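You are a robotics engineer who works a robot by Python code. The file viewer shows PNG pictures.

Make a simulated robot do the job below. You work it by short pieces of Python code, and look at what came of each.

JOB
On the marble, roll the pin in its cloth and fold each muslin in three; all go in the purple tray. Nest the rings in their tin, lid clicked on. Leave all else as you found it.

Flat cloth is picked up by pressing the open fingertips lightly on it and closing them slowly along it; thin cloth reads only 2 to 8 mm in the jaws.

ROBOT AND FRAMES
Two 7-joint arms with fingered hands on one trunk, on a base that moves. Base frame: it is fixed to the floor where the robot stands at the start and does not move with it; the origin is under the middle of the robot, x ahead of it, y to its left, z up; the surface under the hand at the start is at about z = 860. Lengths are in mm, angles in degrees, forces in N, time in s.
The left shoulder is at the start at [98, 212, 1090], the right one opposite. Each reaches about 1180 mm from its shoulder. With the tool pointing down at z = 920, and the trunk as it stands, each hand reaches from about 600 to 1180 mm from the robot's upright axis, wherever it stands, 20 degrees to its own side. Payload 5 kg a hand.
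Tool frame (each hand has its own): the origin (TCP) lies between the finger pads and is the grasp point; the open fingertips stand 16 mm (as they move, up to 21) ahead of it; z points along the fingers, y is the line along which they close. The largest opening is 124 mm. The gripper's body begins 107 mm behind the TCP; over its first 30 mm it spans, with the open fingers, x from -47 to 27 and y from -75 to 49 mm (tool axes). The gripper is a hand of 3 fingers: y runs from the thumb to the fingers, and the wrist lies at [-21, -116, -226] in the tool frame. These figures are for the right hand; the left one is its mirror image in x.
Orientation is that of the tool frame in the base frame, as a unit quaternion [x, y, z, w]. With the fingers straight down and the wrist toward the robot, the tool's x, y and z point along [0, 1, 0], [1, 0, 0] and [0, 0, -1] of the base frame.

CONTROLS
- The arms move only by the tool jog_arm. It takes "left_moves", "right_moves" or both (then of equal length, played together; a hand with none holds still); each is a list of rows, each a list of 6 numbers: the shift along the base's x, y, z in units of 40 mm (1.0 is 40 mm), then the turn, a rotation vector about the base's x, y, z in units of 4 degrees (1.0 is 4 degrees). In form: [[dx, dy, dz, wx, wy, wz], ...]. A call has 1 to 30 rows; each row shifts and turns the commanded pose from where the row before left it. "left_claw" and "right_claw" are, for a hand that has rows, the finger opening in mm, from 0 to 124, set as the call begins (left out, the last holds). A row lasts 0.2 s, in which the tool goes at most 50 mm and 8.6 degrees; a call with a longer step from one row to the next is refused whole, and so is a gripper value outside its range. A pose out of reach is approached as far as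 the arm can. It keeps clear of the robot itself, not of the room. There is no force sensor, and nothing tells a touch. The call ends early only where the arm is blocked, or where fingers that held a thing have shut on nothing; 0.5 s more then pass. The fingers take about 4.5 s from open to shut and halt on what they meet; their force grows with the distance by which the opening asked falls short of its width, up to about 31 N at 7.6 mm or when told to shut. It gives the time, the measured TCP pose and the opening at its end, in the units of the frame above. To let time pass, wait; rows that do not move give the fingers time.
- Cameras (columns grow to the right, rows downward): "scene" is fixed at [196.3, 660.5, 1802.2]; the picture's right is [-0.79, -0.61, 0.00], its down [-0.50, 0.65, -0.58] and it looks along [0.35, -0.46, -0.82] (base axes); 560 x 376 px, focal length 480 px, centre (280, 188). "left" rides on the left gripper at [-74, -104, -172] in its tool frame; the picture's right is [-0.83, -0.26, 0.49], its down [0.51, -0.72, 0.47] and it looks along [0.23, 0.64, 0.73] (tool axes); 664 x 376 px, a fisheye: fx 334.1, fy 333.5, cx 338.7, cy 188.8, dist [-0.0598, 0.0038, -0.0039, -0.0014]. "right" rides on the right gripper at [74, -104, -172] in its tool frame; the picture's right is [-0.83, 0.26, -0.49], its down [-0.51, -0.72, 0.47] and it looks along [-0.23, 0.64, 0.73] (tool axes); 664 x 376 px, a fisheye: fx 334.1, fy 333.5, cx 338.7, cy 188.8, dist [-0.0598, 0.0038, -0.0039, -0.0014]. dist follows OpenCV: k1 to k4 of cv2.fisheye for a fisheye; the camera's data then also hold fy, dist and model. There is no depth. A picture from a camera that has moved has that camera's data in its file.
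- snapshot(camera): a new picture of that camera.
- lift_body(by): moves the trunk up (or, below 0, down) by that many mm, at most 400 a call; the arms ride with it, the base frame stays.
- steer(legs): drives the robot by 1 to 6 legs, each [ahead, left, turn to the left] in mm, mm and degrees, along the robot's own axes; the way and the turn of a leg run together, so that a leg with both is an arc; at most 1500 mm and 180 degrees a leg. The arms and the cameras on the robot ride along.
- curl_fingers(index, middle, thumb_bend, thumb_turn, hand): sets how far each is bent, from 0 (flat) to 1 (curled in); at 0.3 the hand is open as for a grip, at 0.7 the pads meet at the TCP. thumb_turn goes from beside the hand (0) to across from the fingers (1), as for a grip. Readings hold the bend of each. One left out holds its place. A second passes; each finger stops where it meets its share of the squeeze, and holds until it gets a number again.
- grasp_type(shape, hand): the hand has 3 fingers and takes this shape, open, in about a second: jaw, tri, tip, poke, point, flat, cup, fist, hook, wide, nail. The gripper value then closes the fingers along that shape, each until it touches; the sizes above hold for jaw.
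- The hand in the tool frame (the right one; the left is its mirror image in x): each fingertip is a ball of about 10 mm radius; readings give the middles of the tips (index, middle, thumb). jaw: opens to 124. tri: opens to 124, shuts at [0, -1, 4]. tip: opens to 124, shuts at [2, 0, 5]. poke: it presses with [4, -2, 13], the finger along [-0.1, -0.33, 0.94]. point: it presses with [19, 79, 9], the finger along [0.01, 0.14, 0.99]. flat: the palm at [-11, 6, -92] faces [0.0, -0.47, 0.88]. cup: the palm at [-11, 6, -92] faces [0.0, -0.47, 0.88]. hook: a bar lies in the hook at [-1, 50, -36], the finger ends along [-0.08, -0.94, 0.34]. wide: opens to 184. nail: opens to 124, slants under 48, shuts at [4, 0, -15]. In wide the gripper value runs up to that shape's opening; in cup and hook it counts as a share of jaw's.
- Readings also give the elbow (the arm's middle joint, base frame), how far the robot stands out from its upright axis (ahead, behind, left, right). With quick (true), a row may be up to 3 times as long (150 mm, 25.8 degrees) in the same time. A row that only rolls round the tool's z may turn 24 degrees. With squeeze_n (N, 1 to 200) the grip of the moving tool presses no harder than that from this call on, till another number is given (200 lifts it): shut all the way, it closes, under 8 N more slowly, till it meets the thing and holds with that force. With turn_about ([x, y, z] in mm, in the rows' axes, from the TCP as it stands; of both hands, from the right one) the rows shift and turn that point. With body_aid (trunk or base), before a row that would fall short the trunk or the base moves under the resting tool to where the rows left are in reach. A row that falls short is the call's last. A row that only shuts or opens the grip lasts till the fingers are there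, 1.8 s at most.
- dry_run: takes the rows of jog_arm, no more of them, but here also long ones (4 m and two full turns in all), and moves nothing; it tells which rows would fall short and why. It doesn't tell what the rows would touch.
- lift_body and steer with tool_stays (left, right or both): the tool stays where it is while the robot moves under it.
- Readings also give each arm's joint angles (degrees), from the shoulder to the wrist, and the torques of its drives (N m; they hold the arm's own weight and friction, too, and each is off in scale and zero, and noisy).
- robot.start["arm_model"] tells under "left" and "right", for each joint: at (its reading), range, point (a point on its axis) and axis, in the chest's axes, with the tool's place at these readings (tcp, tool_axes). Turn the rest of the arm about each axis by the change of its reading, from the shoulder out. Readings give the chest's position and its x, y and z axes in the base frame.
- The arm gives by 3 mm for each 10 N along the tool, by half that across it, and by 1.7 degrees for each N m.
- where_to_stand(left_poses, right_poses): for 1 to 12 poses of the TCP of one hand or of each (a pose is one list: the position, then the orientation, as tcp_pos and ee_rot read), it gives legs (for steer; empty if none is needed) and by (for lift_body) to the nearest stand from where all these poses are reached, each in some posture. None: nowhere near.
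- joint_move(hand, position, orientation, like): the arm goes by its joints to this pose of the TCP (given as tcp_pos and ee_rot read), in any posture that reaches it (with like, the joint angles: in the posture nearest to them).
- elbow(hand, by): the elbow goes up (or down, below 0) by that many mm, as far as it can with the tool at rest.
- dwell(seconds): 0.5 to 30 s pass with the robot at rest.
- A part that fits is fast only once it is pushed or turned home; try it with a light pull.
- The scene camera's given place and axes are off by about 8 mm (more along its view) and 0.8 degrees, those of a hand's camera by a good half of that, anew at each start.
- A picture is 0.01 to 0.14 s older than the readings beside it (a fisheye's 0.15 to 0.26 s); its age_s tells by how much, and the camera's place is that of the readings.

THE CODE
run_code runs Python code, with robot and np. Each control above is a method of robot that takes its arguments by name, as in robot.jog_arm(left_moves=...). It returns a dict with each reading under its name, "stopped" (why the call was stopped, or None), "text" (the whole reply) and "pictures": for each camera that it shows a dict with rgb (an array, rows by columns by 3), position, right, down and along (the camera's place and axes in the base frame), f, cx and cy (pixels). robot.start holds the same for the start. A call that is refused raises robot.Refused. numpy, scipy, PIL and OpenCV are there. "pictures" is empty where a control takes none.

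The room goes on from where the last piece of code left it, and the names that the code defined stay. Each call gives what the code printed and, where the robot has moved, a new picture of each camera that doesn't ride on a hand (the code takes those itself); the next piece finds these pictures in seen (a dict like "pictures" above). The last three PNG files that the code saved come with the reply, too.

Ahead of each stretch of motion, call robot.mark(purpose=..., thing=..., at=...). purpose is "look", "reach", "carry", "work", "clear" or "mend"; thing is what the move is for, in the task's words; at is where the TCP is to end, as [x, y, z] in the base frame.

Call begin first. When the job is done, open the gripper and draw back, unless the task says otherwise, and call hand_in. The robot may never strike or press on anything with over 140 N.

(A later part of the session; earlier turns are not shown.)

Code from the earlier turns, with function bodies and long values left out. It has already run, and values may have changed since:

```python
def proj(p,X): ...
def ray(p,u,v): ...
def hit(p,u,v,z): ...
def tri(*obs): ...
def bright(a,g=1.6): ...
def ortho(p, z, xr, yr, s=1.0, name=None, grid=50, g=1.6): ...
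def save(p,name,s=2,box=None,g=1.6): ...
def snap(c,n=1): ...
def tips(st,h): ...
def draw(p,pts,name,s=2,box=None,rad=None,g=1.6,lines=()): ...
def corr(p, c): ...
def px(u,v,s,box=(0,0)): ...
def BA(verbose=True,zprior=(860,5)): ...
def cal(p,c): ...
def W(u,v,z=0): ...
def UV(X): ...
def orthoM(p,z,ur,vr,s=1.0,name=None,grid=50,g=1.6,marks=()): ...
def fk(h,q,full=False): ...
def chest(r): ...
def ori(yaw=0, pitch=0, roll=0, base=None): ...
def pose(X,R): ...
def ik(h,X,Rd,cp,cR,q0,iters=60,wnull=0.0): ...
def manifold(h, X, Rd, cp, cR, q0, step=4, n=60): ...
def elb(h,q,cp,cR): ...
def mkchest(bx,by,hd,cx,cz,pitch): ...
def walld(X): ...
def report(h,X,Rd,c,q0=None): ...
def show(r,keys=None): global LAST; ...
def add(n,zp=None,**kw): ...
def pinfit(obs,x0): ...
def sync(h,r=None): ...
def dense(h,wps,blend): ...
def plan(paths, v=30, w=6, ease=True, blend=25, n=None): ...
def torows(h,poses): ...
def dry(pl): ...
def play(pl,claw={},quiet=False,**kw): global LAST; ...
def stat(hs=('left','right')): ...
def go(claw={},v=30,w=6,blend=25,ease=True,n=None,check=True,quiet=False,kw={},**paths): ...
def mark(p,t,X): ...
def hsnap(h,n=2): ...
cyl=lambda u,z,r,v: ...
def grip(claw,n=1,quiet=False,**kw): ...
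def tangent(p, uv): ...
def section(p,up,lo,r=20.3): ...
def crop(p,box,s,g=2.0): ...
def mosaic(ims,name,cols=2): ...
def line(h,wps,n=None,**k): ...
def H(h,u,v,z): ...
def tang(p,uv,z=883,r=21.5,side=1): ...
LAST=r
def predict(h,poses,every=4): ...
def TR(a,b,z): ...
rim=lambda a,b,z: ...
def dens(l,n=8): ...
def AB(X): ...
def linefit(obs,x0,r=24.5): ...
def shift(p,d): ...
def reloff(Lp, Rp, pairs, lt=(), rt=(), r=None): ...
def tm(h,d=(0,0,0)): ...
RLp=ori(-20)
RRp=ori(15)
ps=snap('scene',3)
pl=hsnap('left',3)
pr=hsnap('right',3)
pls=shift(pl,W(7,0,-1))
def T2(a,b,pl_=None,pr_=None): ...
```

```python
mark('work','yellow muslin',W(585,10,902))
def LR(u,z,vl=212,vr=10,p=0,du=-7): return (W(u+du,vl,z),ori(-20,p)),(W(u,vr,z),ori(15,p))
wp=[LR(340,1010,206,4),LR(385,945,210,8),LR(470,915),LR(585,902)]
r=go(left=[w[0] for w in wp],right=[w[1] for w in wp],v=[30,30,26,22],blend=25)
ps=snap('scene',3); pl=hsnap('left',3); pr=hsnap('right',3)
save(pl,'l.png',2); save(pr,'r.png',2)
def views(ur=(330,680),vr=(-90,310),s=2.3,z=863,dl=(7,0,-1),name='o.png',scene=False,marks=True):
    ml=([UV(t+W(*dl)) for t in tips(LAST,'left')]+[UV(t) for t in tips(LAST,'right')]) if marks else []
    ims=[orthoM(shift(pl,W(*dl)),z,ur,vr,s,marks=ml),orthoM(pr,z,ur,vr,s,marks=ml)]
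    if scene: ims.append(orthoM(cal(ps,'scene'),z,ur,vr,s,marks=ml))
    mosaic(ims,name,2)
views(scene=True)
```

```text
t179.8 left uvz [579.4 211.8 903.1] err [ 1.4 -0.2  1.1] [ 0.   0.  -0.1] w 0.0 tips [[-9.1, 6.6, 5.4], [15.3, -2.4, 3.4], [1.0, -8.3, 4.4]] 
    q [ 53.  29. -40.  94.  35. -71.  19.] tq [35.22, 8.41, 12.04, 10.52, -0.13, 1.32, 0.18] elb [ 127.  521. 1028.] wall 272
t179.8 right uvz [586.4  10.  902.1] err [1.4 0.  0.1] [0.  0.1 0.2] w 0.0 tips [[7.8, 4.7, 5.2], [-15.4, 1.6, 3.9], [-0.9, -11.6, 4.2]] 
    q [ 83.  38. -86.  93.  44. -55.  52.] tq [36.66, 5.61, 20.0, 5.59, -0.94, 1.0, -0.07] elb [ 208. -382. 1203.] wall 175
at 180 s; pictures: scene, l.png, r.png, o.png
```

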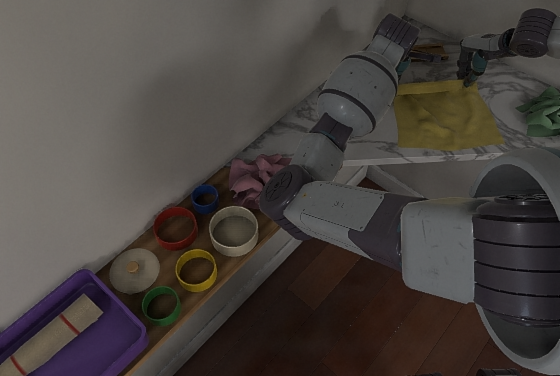

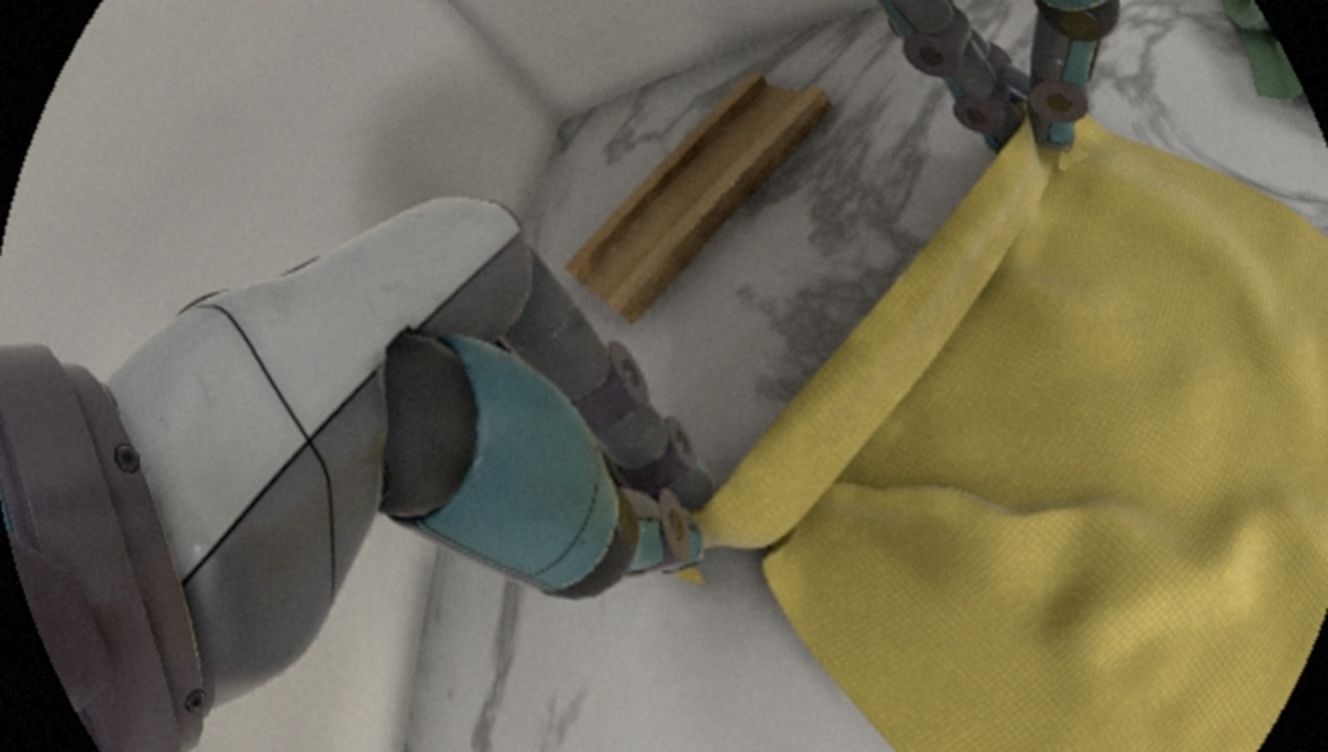

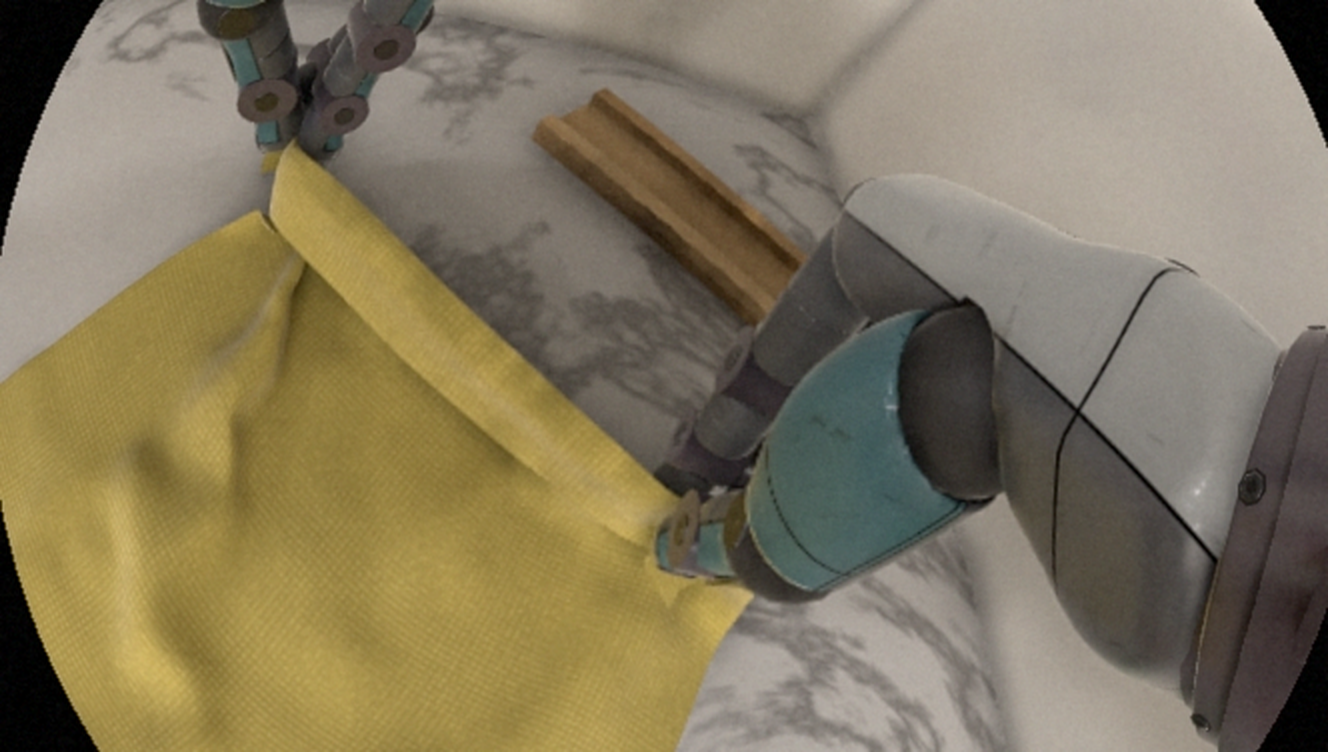

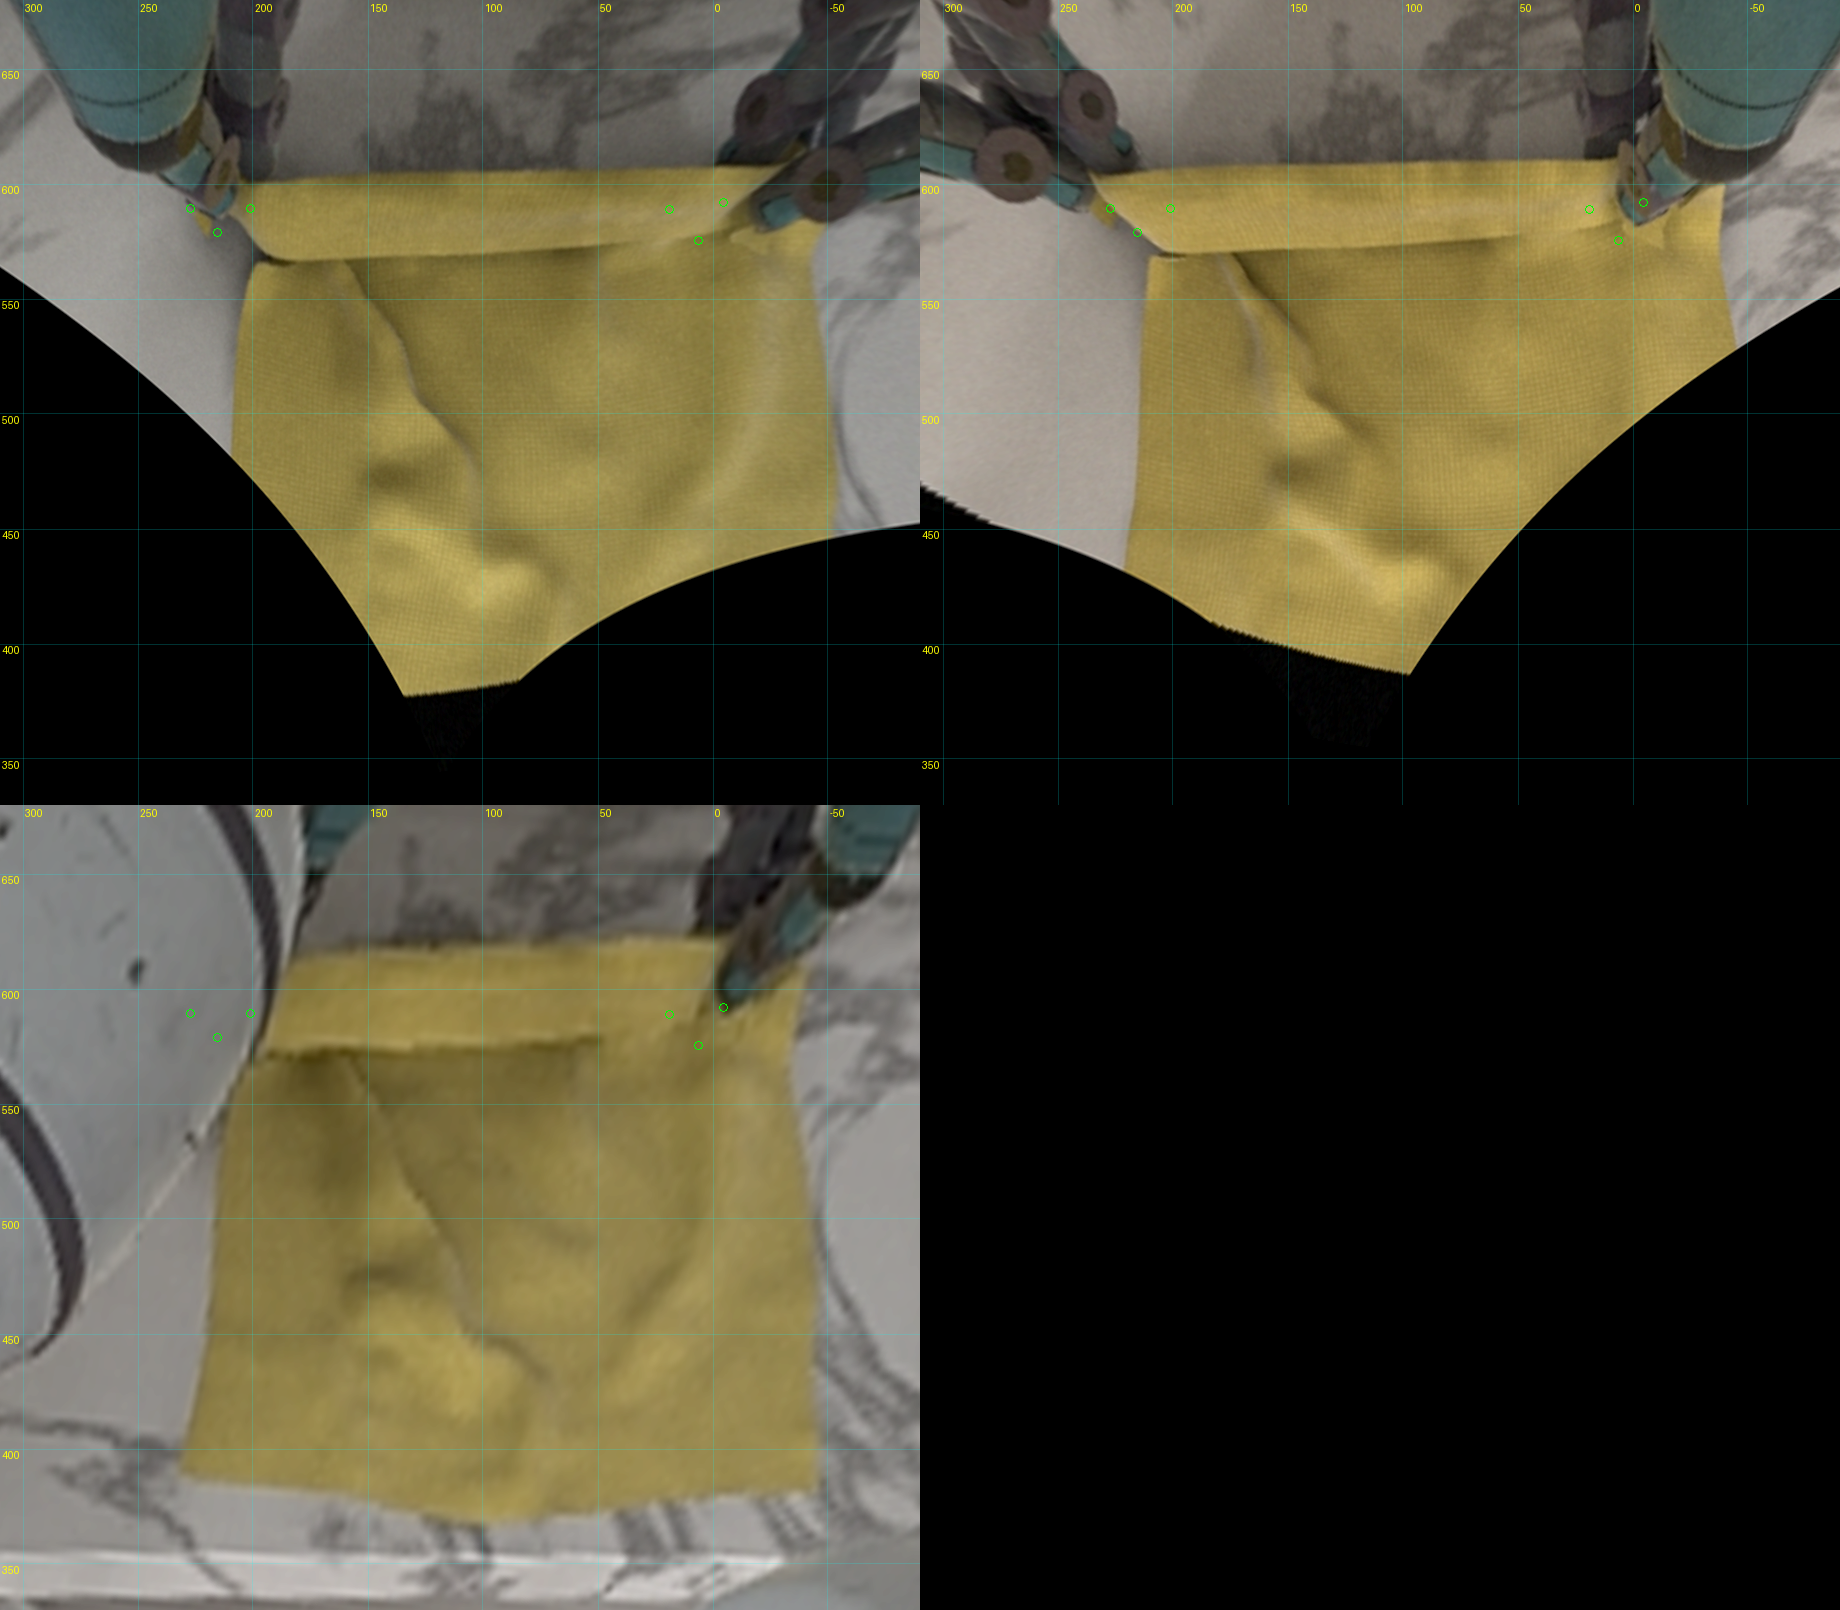

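```python
mark('work','yellow muslin',W(515,-2,900))
r=go(left=[(W(585,222,925),RLp)],right=[(W(582,0,915),RRp)],v=10)
ps=snap('scene',3); pl=hsnap('left',3); pr=hsnap('right',3)
save(pl,'l.png',2); save(pr,'r.png',2)
views(scene=True)
```

```text
t181.1 left uvz [585.9 217.9 926.2] err [ 0.9 -4.1  1.2] [-0.3 -0.3 -0.1] w 0.0 tips [[-9.4, 7.2, 6.3], [15.3, -2.4, 3.4], [0.9, -7.9, 3.6]] 
    q [ 55.  30. -39.  95.  36. -72.  18.] tq [37.73, 16.55, 13.16, 7.28, -2.29, -0.1, -0.47] elb [ 134.  525. 1036.] wall 265
t181.1 right uvz [583.1   4.  915. ] err [1.1 4.  0. ] [0.4 0.1 0.2] w 0.0 tips [[10.0, 4.5, 6.0], [-15.4, 1.6, 3.9], [0.0, -11.6, 4.3]] 
    q [ 84.  39. -86.  94.  45. -56.  51.] tq [36.2, 12.21, 18.72, 1.12, -1.68, -1.31, -0.6] elb [ 204. -390. 1209.] wall 172
at 182 s; pictures: scene, l.png, r.png, o.png
```

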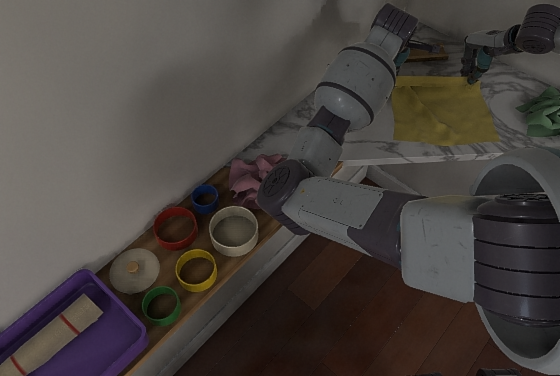

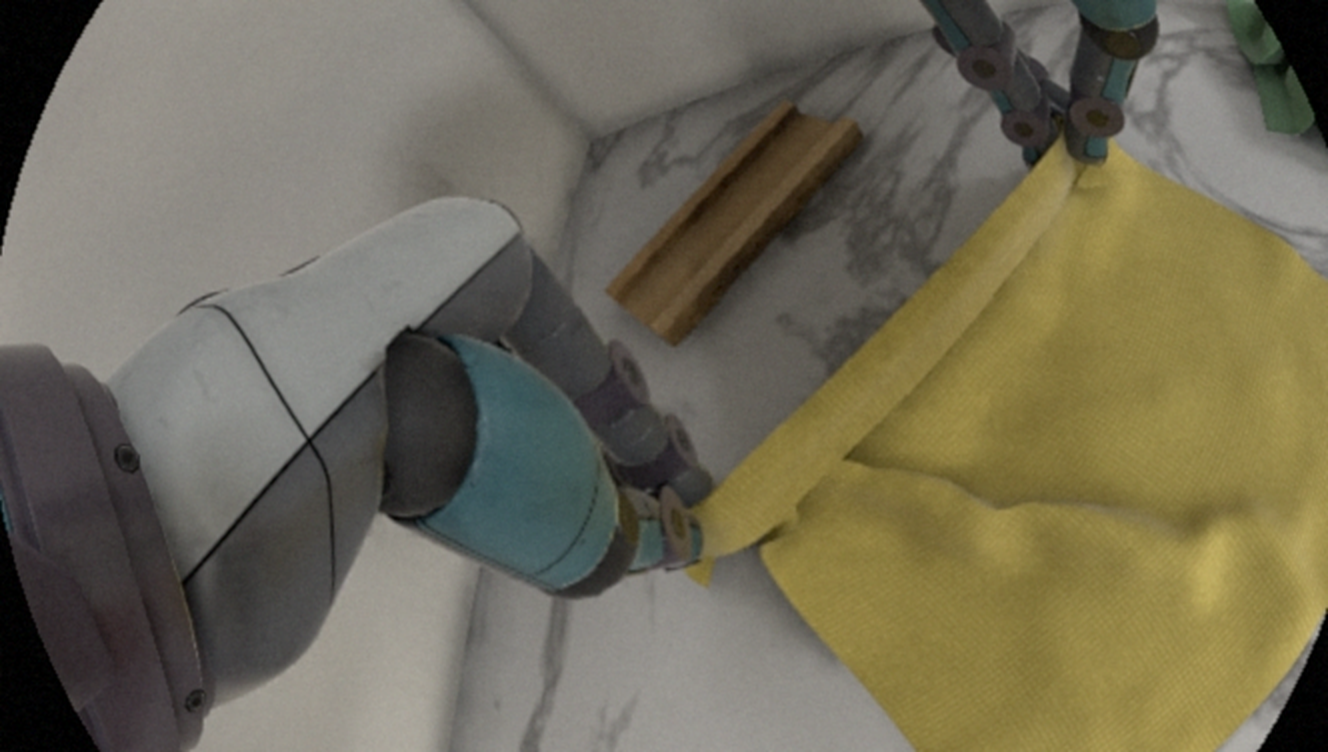

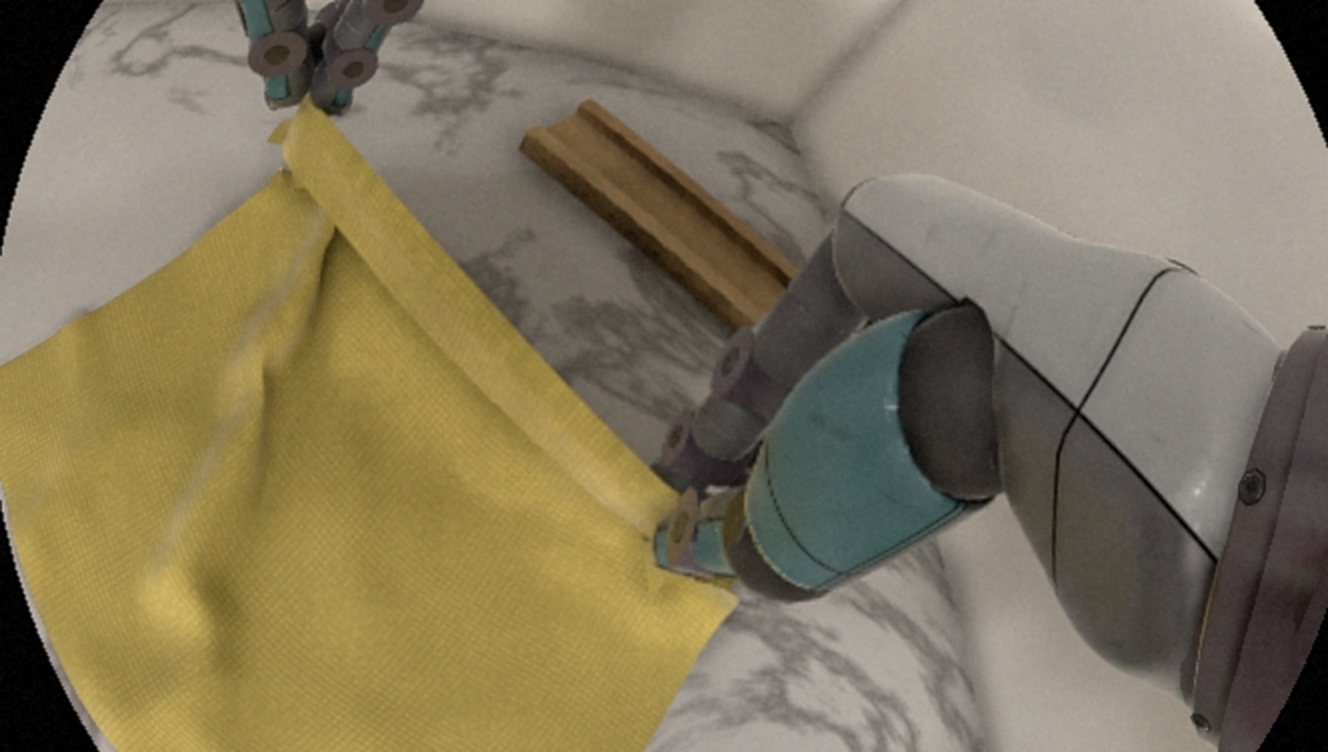

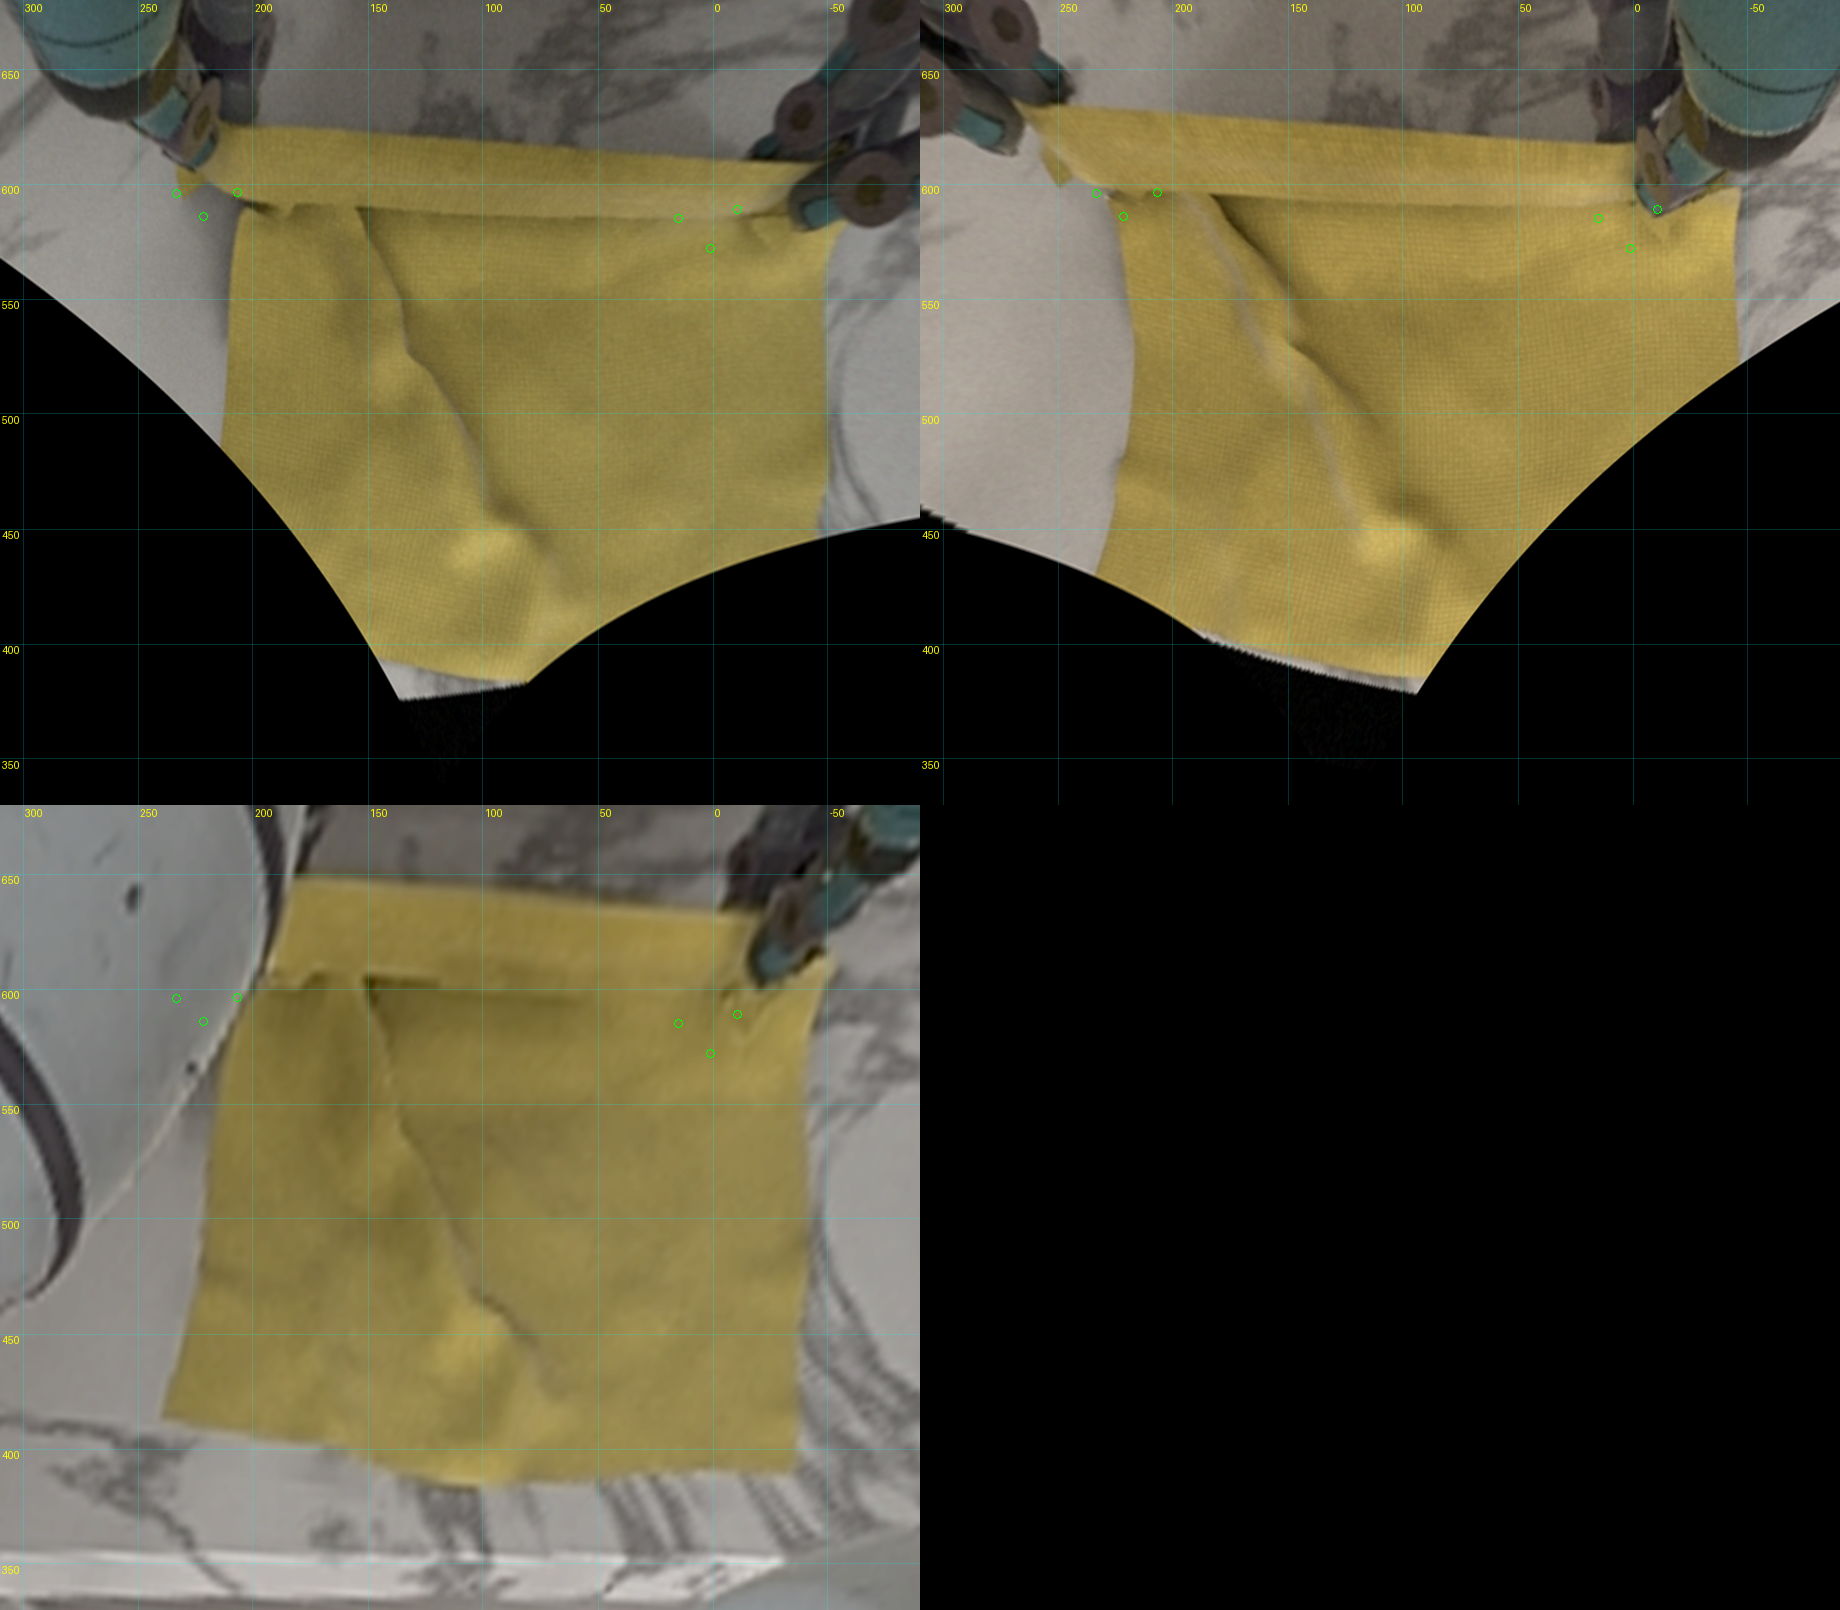

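```python
mark('work','yellow muslin',W(600,6,892))
r=go(left=[(W(596,212,893),RLp)],right=[(W(600,6,892),RRp)],v=12,quiet=True)
mark('reach','yellow muslin',W(479,-16,895))
r=go(left=[(W(600,212,894),RLp),(W(604,212,898),RLp),(W(595,210,935),ori(-17)),(W(520,203,930),ori(-10)),(W(492,200,905),ori(-8))],
     right=[(W(604,6,893),RRp),(W(608,6,897),RRp),(W(598,4,935),ori(12)),(W(510,-12,930),ori(2)),(W(479,-16,905),ori(-2))],claw={'left':44,'right':44},v=[2,3,18,28,18],blend=10)
ps=snap('scene',3); pl=hsnap('left',3); pr=hsnap('right',3)
save(pl,'l.png',2); save(pr,'r.png',2)
views(scene=True)
```

```text
t186.7 left uvz [493.  199.8 905.3] err [ 1.  -0.2  0.3] [-0.2 -0.1 -0.3] w 42.9 tips [[-8.3, 31.6, 4.9], [14.5, 31.0, 4.7], [-0.1, -33.6, 4.0]] 
    q [ 46.  31. -40. 110.  23. -81.  37.] tq [31.74, 7.81, 10.46, 10.47, -0.66, 1.27, 0.21] elb [ 80. 535. 998.] wall 295
t186.7 right uvz [481.2 -15.9 904.6] err [ 2.2  0.1 -0.4] [ 0.1 -0.3 -0. ] w 43.5 tips [[8.3, 32.1, 4.7], [-15.3, 31.9, 5.2], [0.3, -32.6, 3.1]] 
    q [ 79.  44. -86. 112.  32. -73.  77.] tq [30.81, 6.37, 19.13, 6.32, -1.25, 0.59, -0.03] elb [ 165. -425. 1188.] wall 174
at 187 s; pictures: scene, l.png, r.png, o.png
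```

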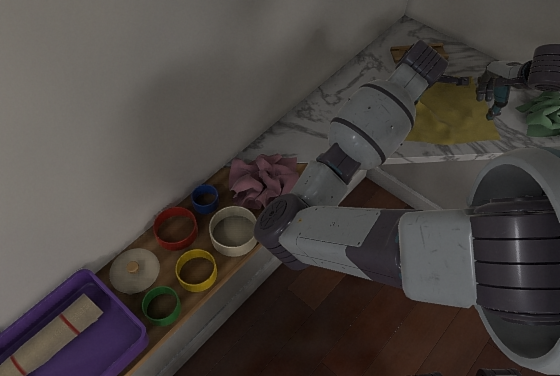

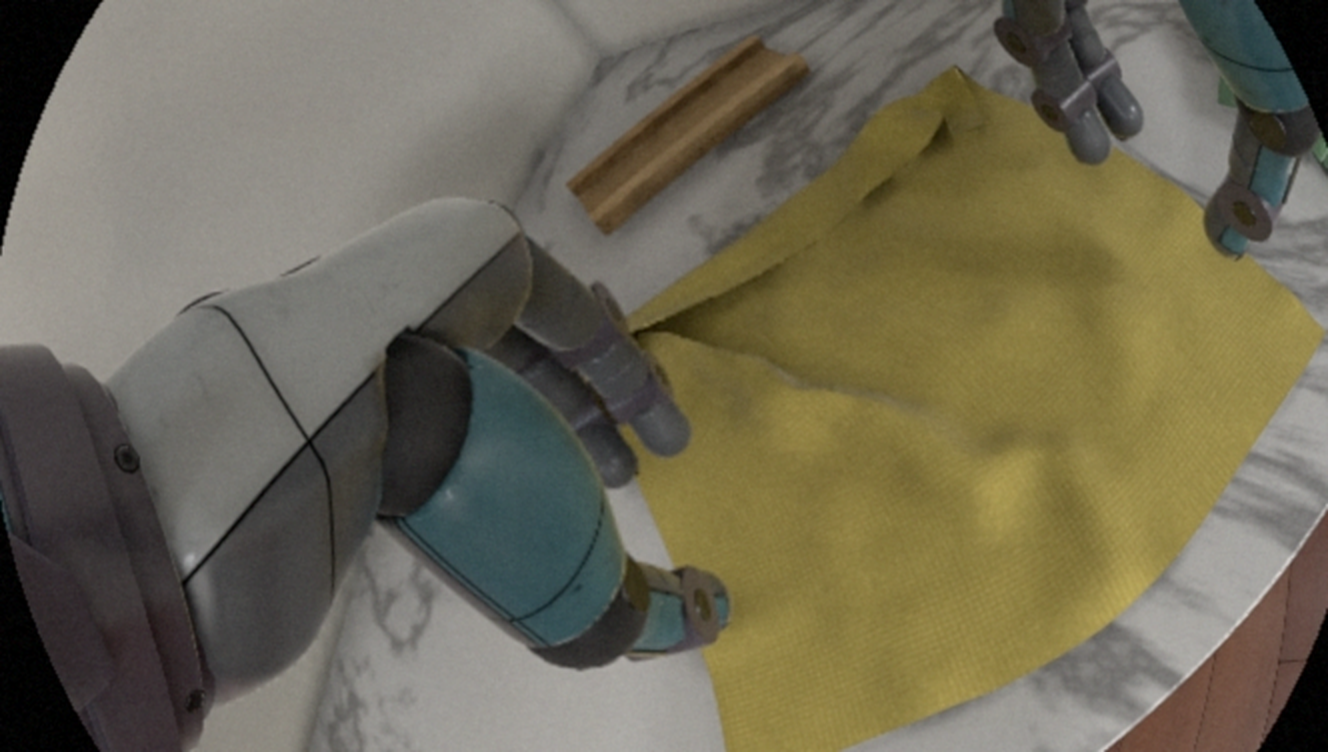

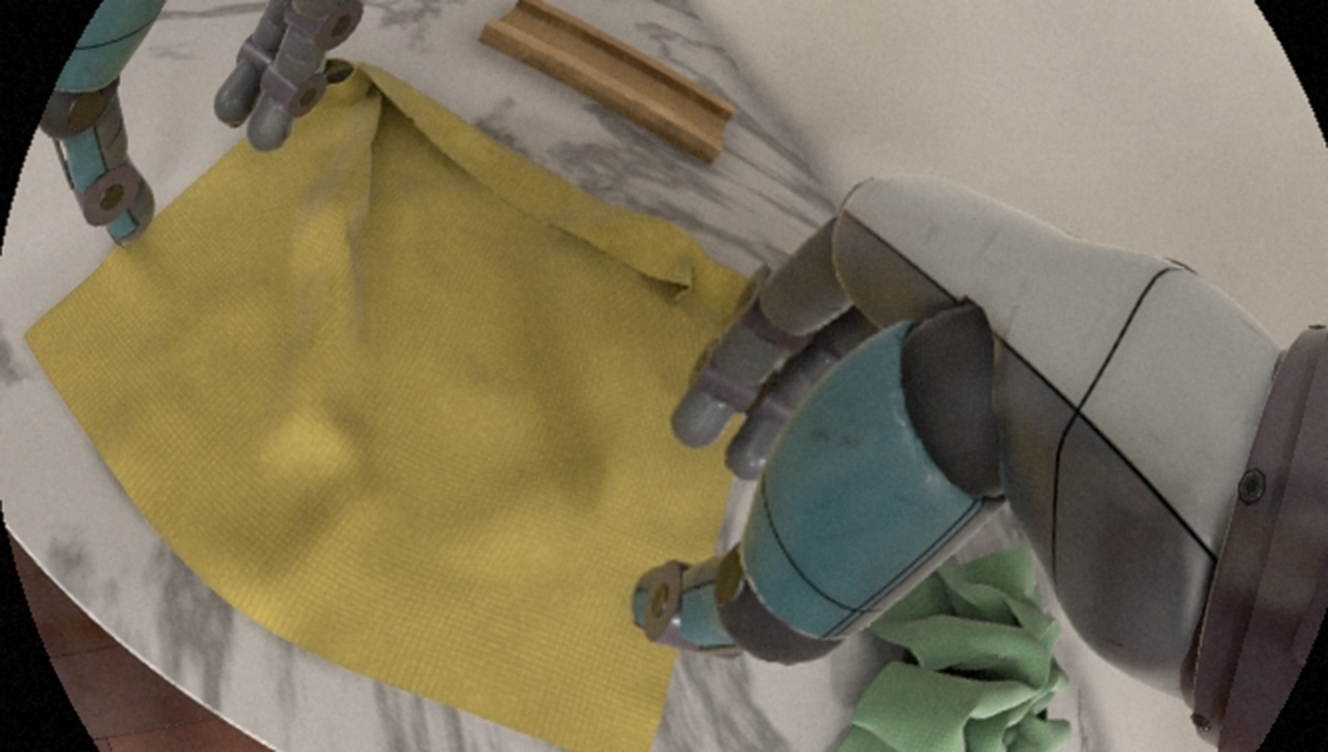

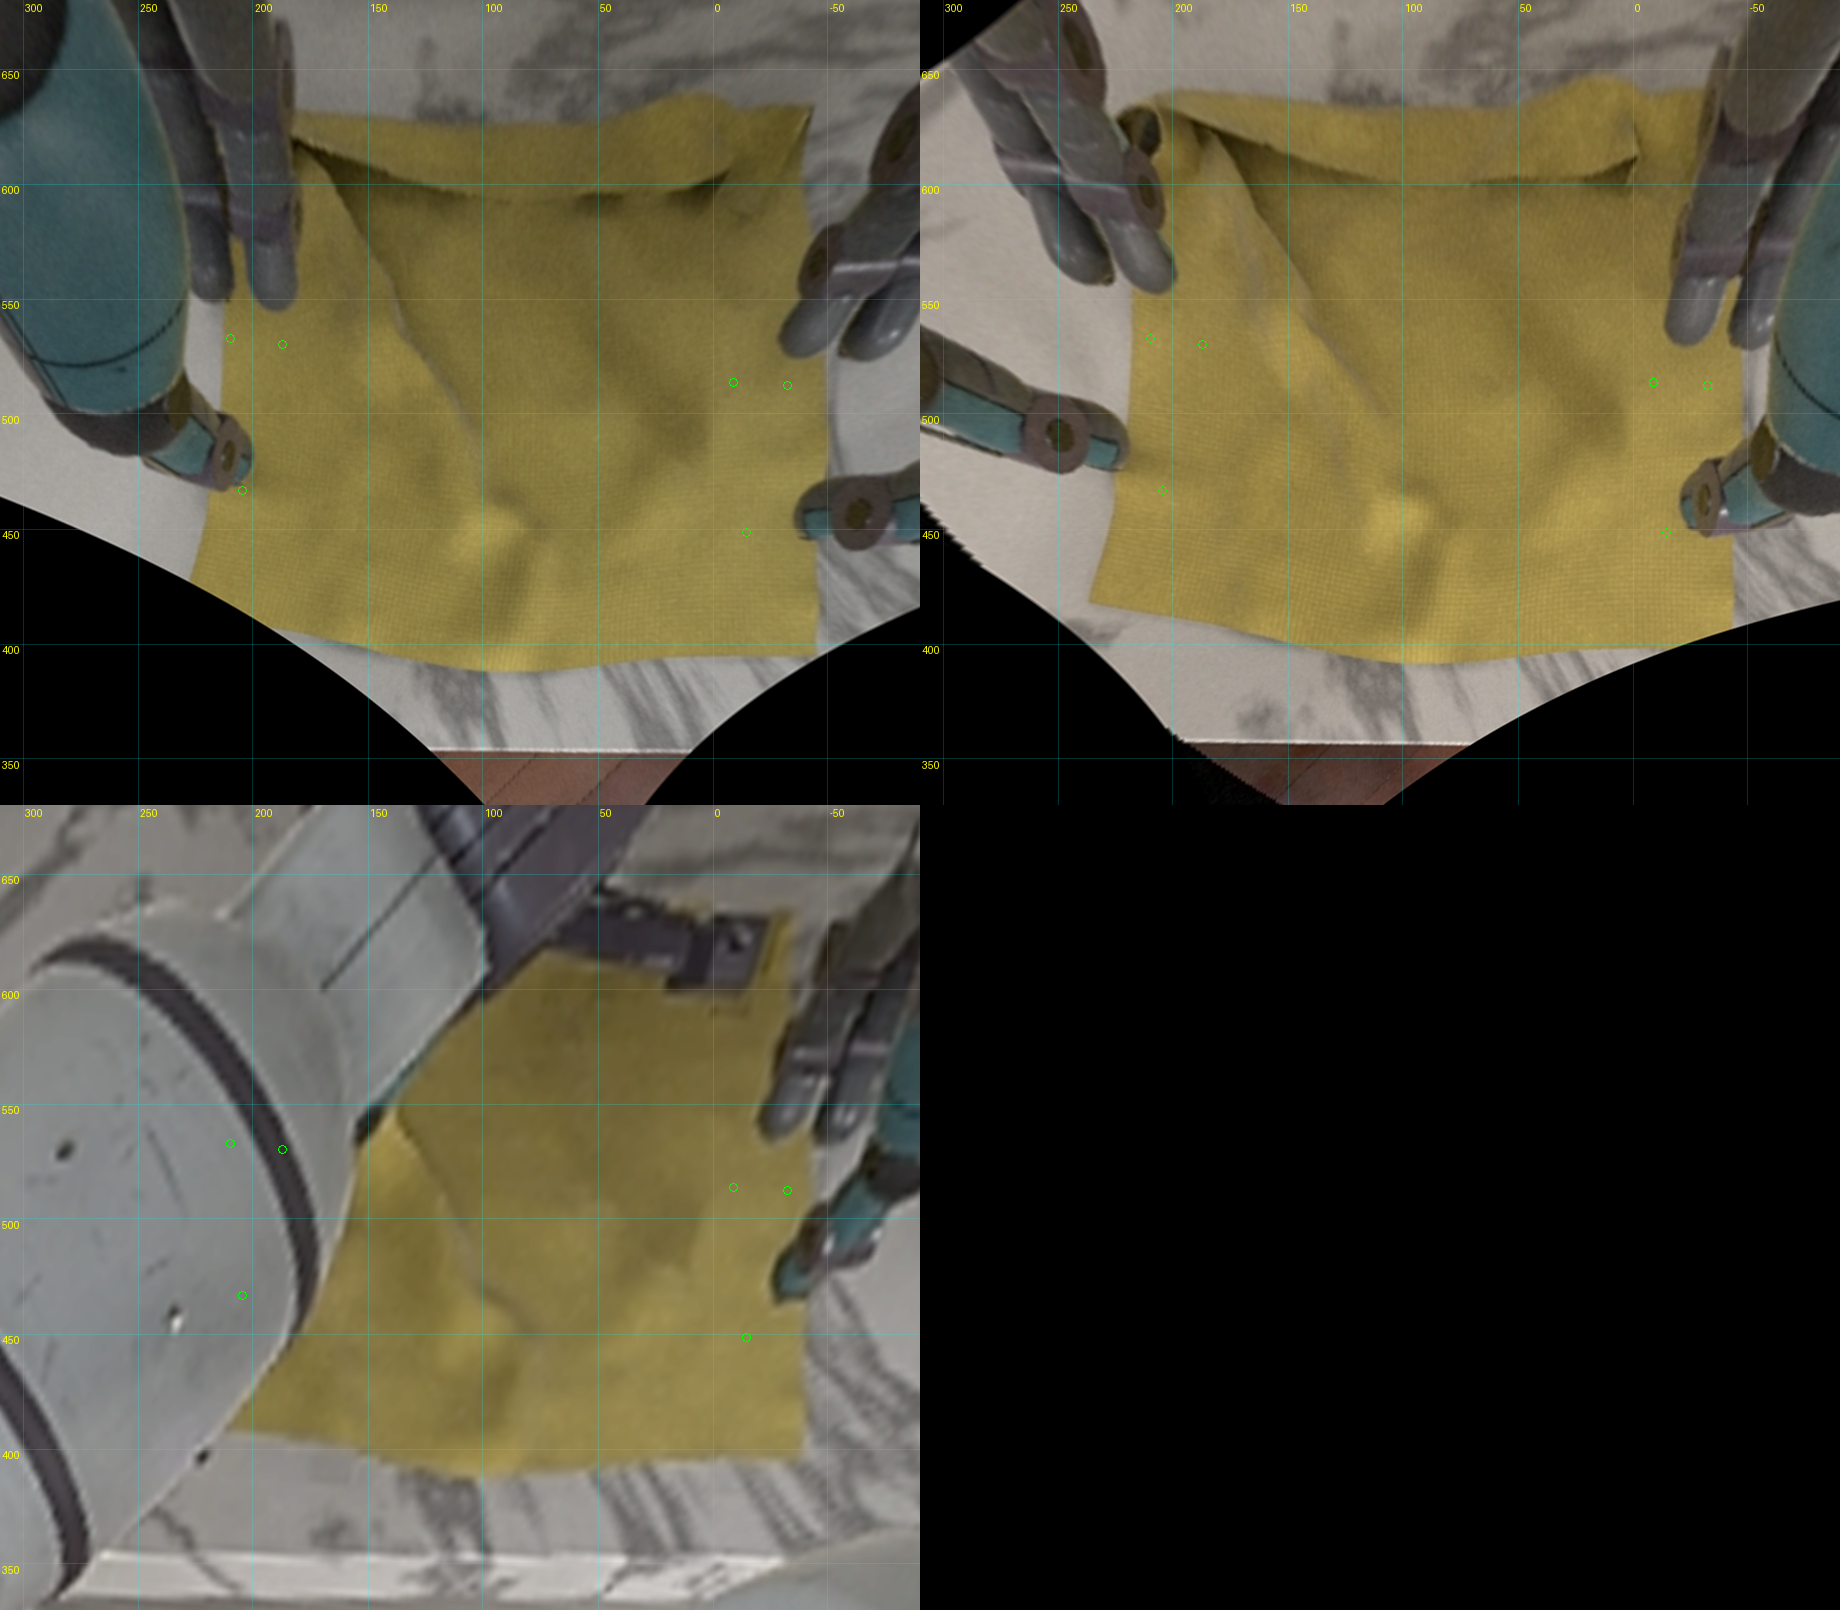

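```python
RLp=ori(-8); RRp=ori(-2)
mark('reach','yellow muslin',W(487,-20,877))
r=go(left=[(W(494,193,888),RLp),(W(494,193,876.5),RLp)],right=[(W(487,-20,888),RRp),(W(487,-20,876),RRp)],v=[14,8],blend=5)
r=grip({'left':0,'right':0},n=9,squeeze_n=25)
pl=hsnap('left',3); pr=hsnap('right',3)
save(pl,'l.png',2); save(pr,'r.png',2)
```

```text
t188.0 left uvz [494.4 192.2 879.6] err [ 0.4 -0.8  3.1] [ 0.1 -0.4  0.3] w 43.2 tips [[-8.3, 31.6, 4.9], [14.5, 31.0, 4.7], [-0.1, -33.6, 4.0]] 
    q [ 44.  30. -41. 108.  20. -79.  38.] tq [27.41, 8.33, 8.25, 9.06, -0.13, 0.55, 0.17] elb [ 74. 525. 990.] wall 307
t188.0 right uvz [488.9 -19.8 879.6] err [1.9 0.2 3.6] [ 0.1 -0.  -0. ] w 43.8 tips [[8.3, 32.1, 4.7], [-15.3, 31.9, 5.2], [0.3, -32.6, 3.1]] 
    q [ 78.  44. -87. 109.  30. -70.  77.] tq [25.47, 6.73, 14.21, 5.79, -0.31, 0.16, -0.19] elb [ 165. -421. 1180.] wall 177
t192.3 left uvz [494.  192.5 879.5] err [-0.  -0.5  3. ] [ 0.2 -0.2  0.2] w 0.0 tips [[-10.1, 4.1, 4.8], [15.5, 2.9, 5.1], [1.1, -9.0, 3.3]] 
    q [ 44.  30. -41. 108.  20. -79.  38.] tq [28.75, 7.71, 8.74, 10.44, -0.61, 0.9, 0.16] elb [ 74. 526. 990.] wall 307
t192.3 right uvz [487.9 -19.2 880. ] err [0.9 0.8 4. ] [ 0.2 -0.1  0.1] w 0.0 tips [[6.8, 6.3, 5.4], [-17.2, 1.8, 5.3], [-1.6, -10.4, 4.8]] 
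    q [ 78.  44. -86. 109.  30. -70.  77.] tq [27.13, 7.37, 15.58, 4.2, -1.18, 0.05, -0.12] elb [ 165. -421. 1180.] wall 177
at 193 s; pictures: scene, l.png, r.png
```

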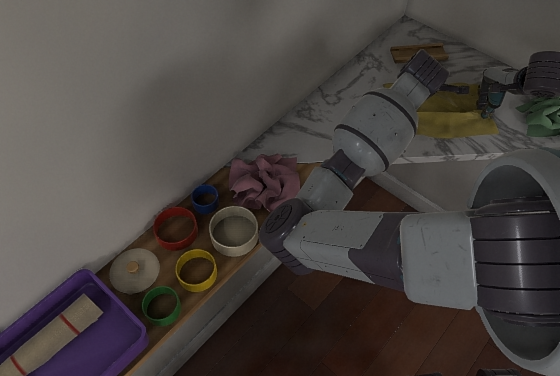

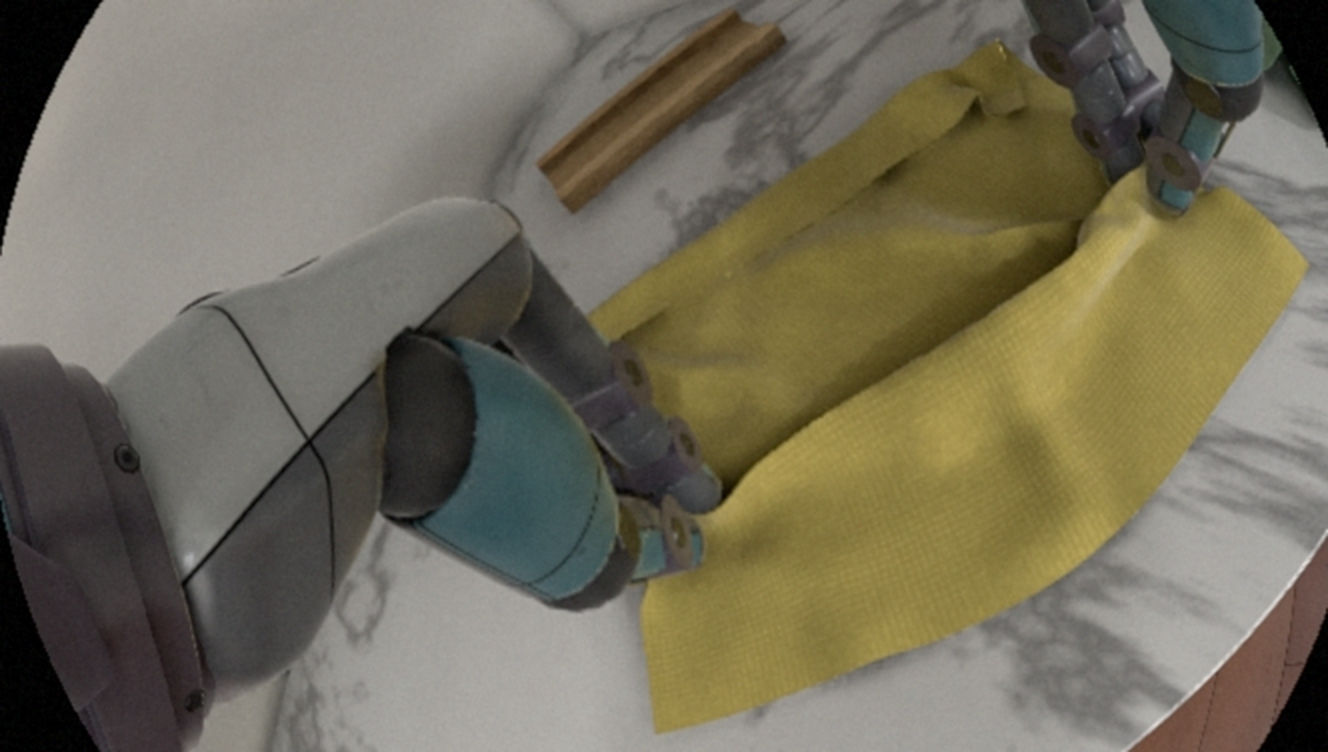

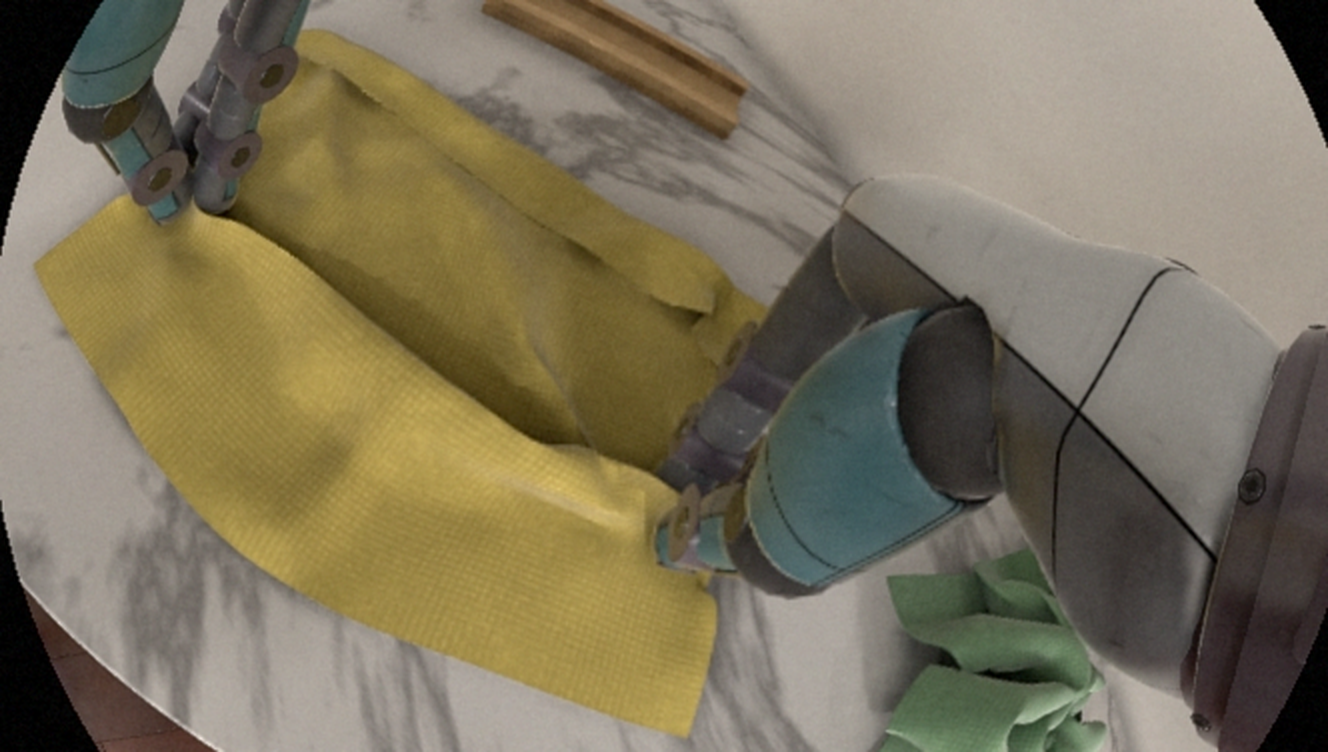

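```python
mark('work','yellow muslin',W(335,-12,1075))
RLq=ori(-4); RRq=ori(2)
r=go(left=[(W(492,194,900),RLp),(W(440,202,1030),ori(-6)),(W(328,208,1075),RLq)],right=[(W(488,-21,900),RRp),(W(445,-18,1030),ori(0)),(W(337,-14,1075),RRq)],v=[12,28,28])
ps=snap('scene',3); pl=hsnap('left',3); pr=hsnap('right',3)
save(ps,'s.png',4,box=(280,0,560,200))
save(pl,'l.png',2); save(pr,'r.png',2)
```

```text
t196.4 left uvz [ 328.8  208.1 1075.1] err [0.8 0.1 0.1] [ 0.1 -0.2  0.3] w 0.0 tips [[-10.1, 4.1, 4.8], [15.5, 2.9, 5.1], [1.4, -9.0, 2.3]] 
    q [  52.   38.  -38.  140.   32. -109.   55.] tq [26.61, 9.74, 9.23, 5.89, -1.01, 0.99, 0.43] elb [  96.  582. 1050.] wall 251
t196.4 right uvz [ 339.2  -13.9 1074.5] err [ 2.2  0.1 -0.5] [0.3 0.  0. ] w 0.0 tips [[6.8, 6.3, 5.4], [-17.2, 1.8, 5.3], [-1.6, -10.4, 4.8]] 
    q [ 89.  53. -80. 138.  45. -89.  80.] tq [25.71, 4.79, 16.82, 3.25, -1.35, 0.33, -0.06] elb [ 142. -474. 1265.] wall 156
at 198 s; pictures: scene, s.png, l.png, r.png
```

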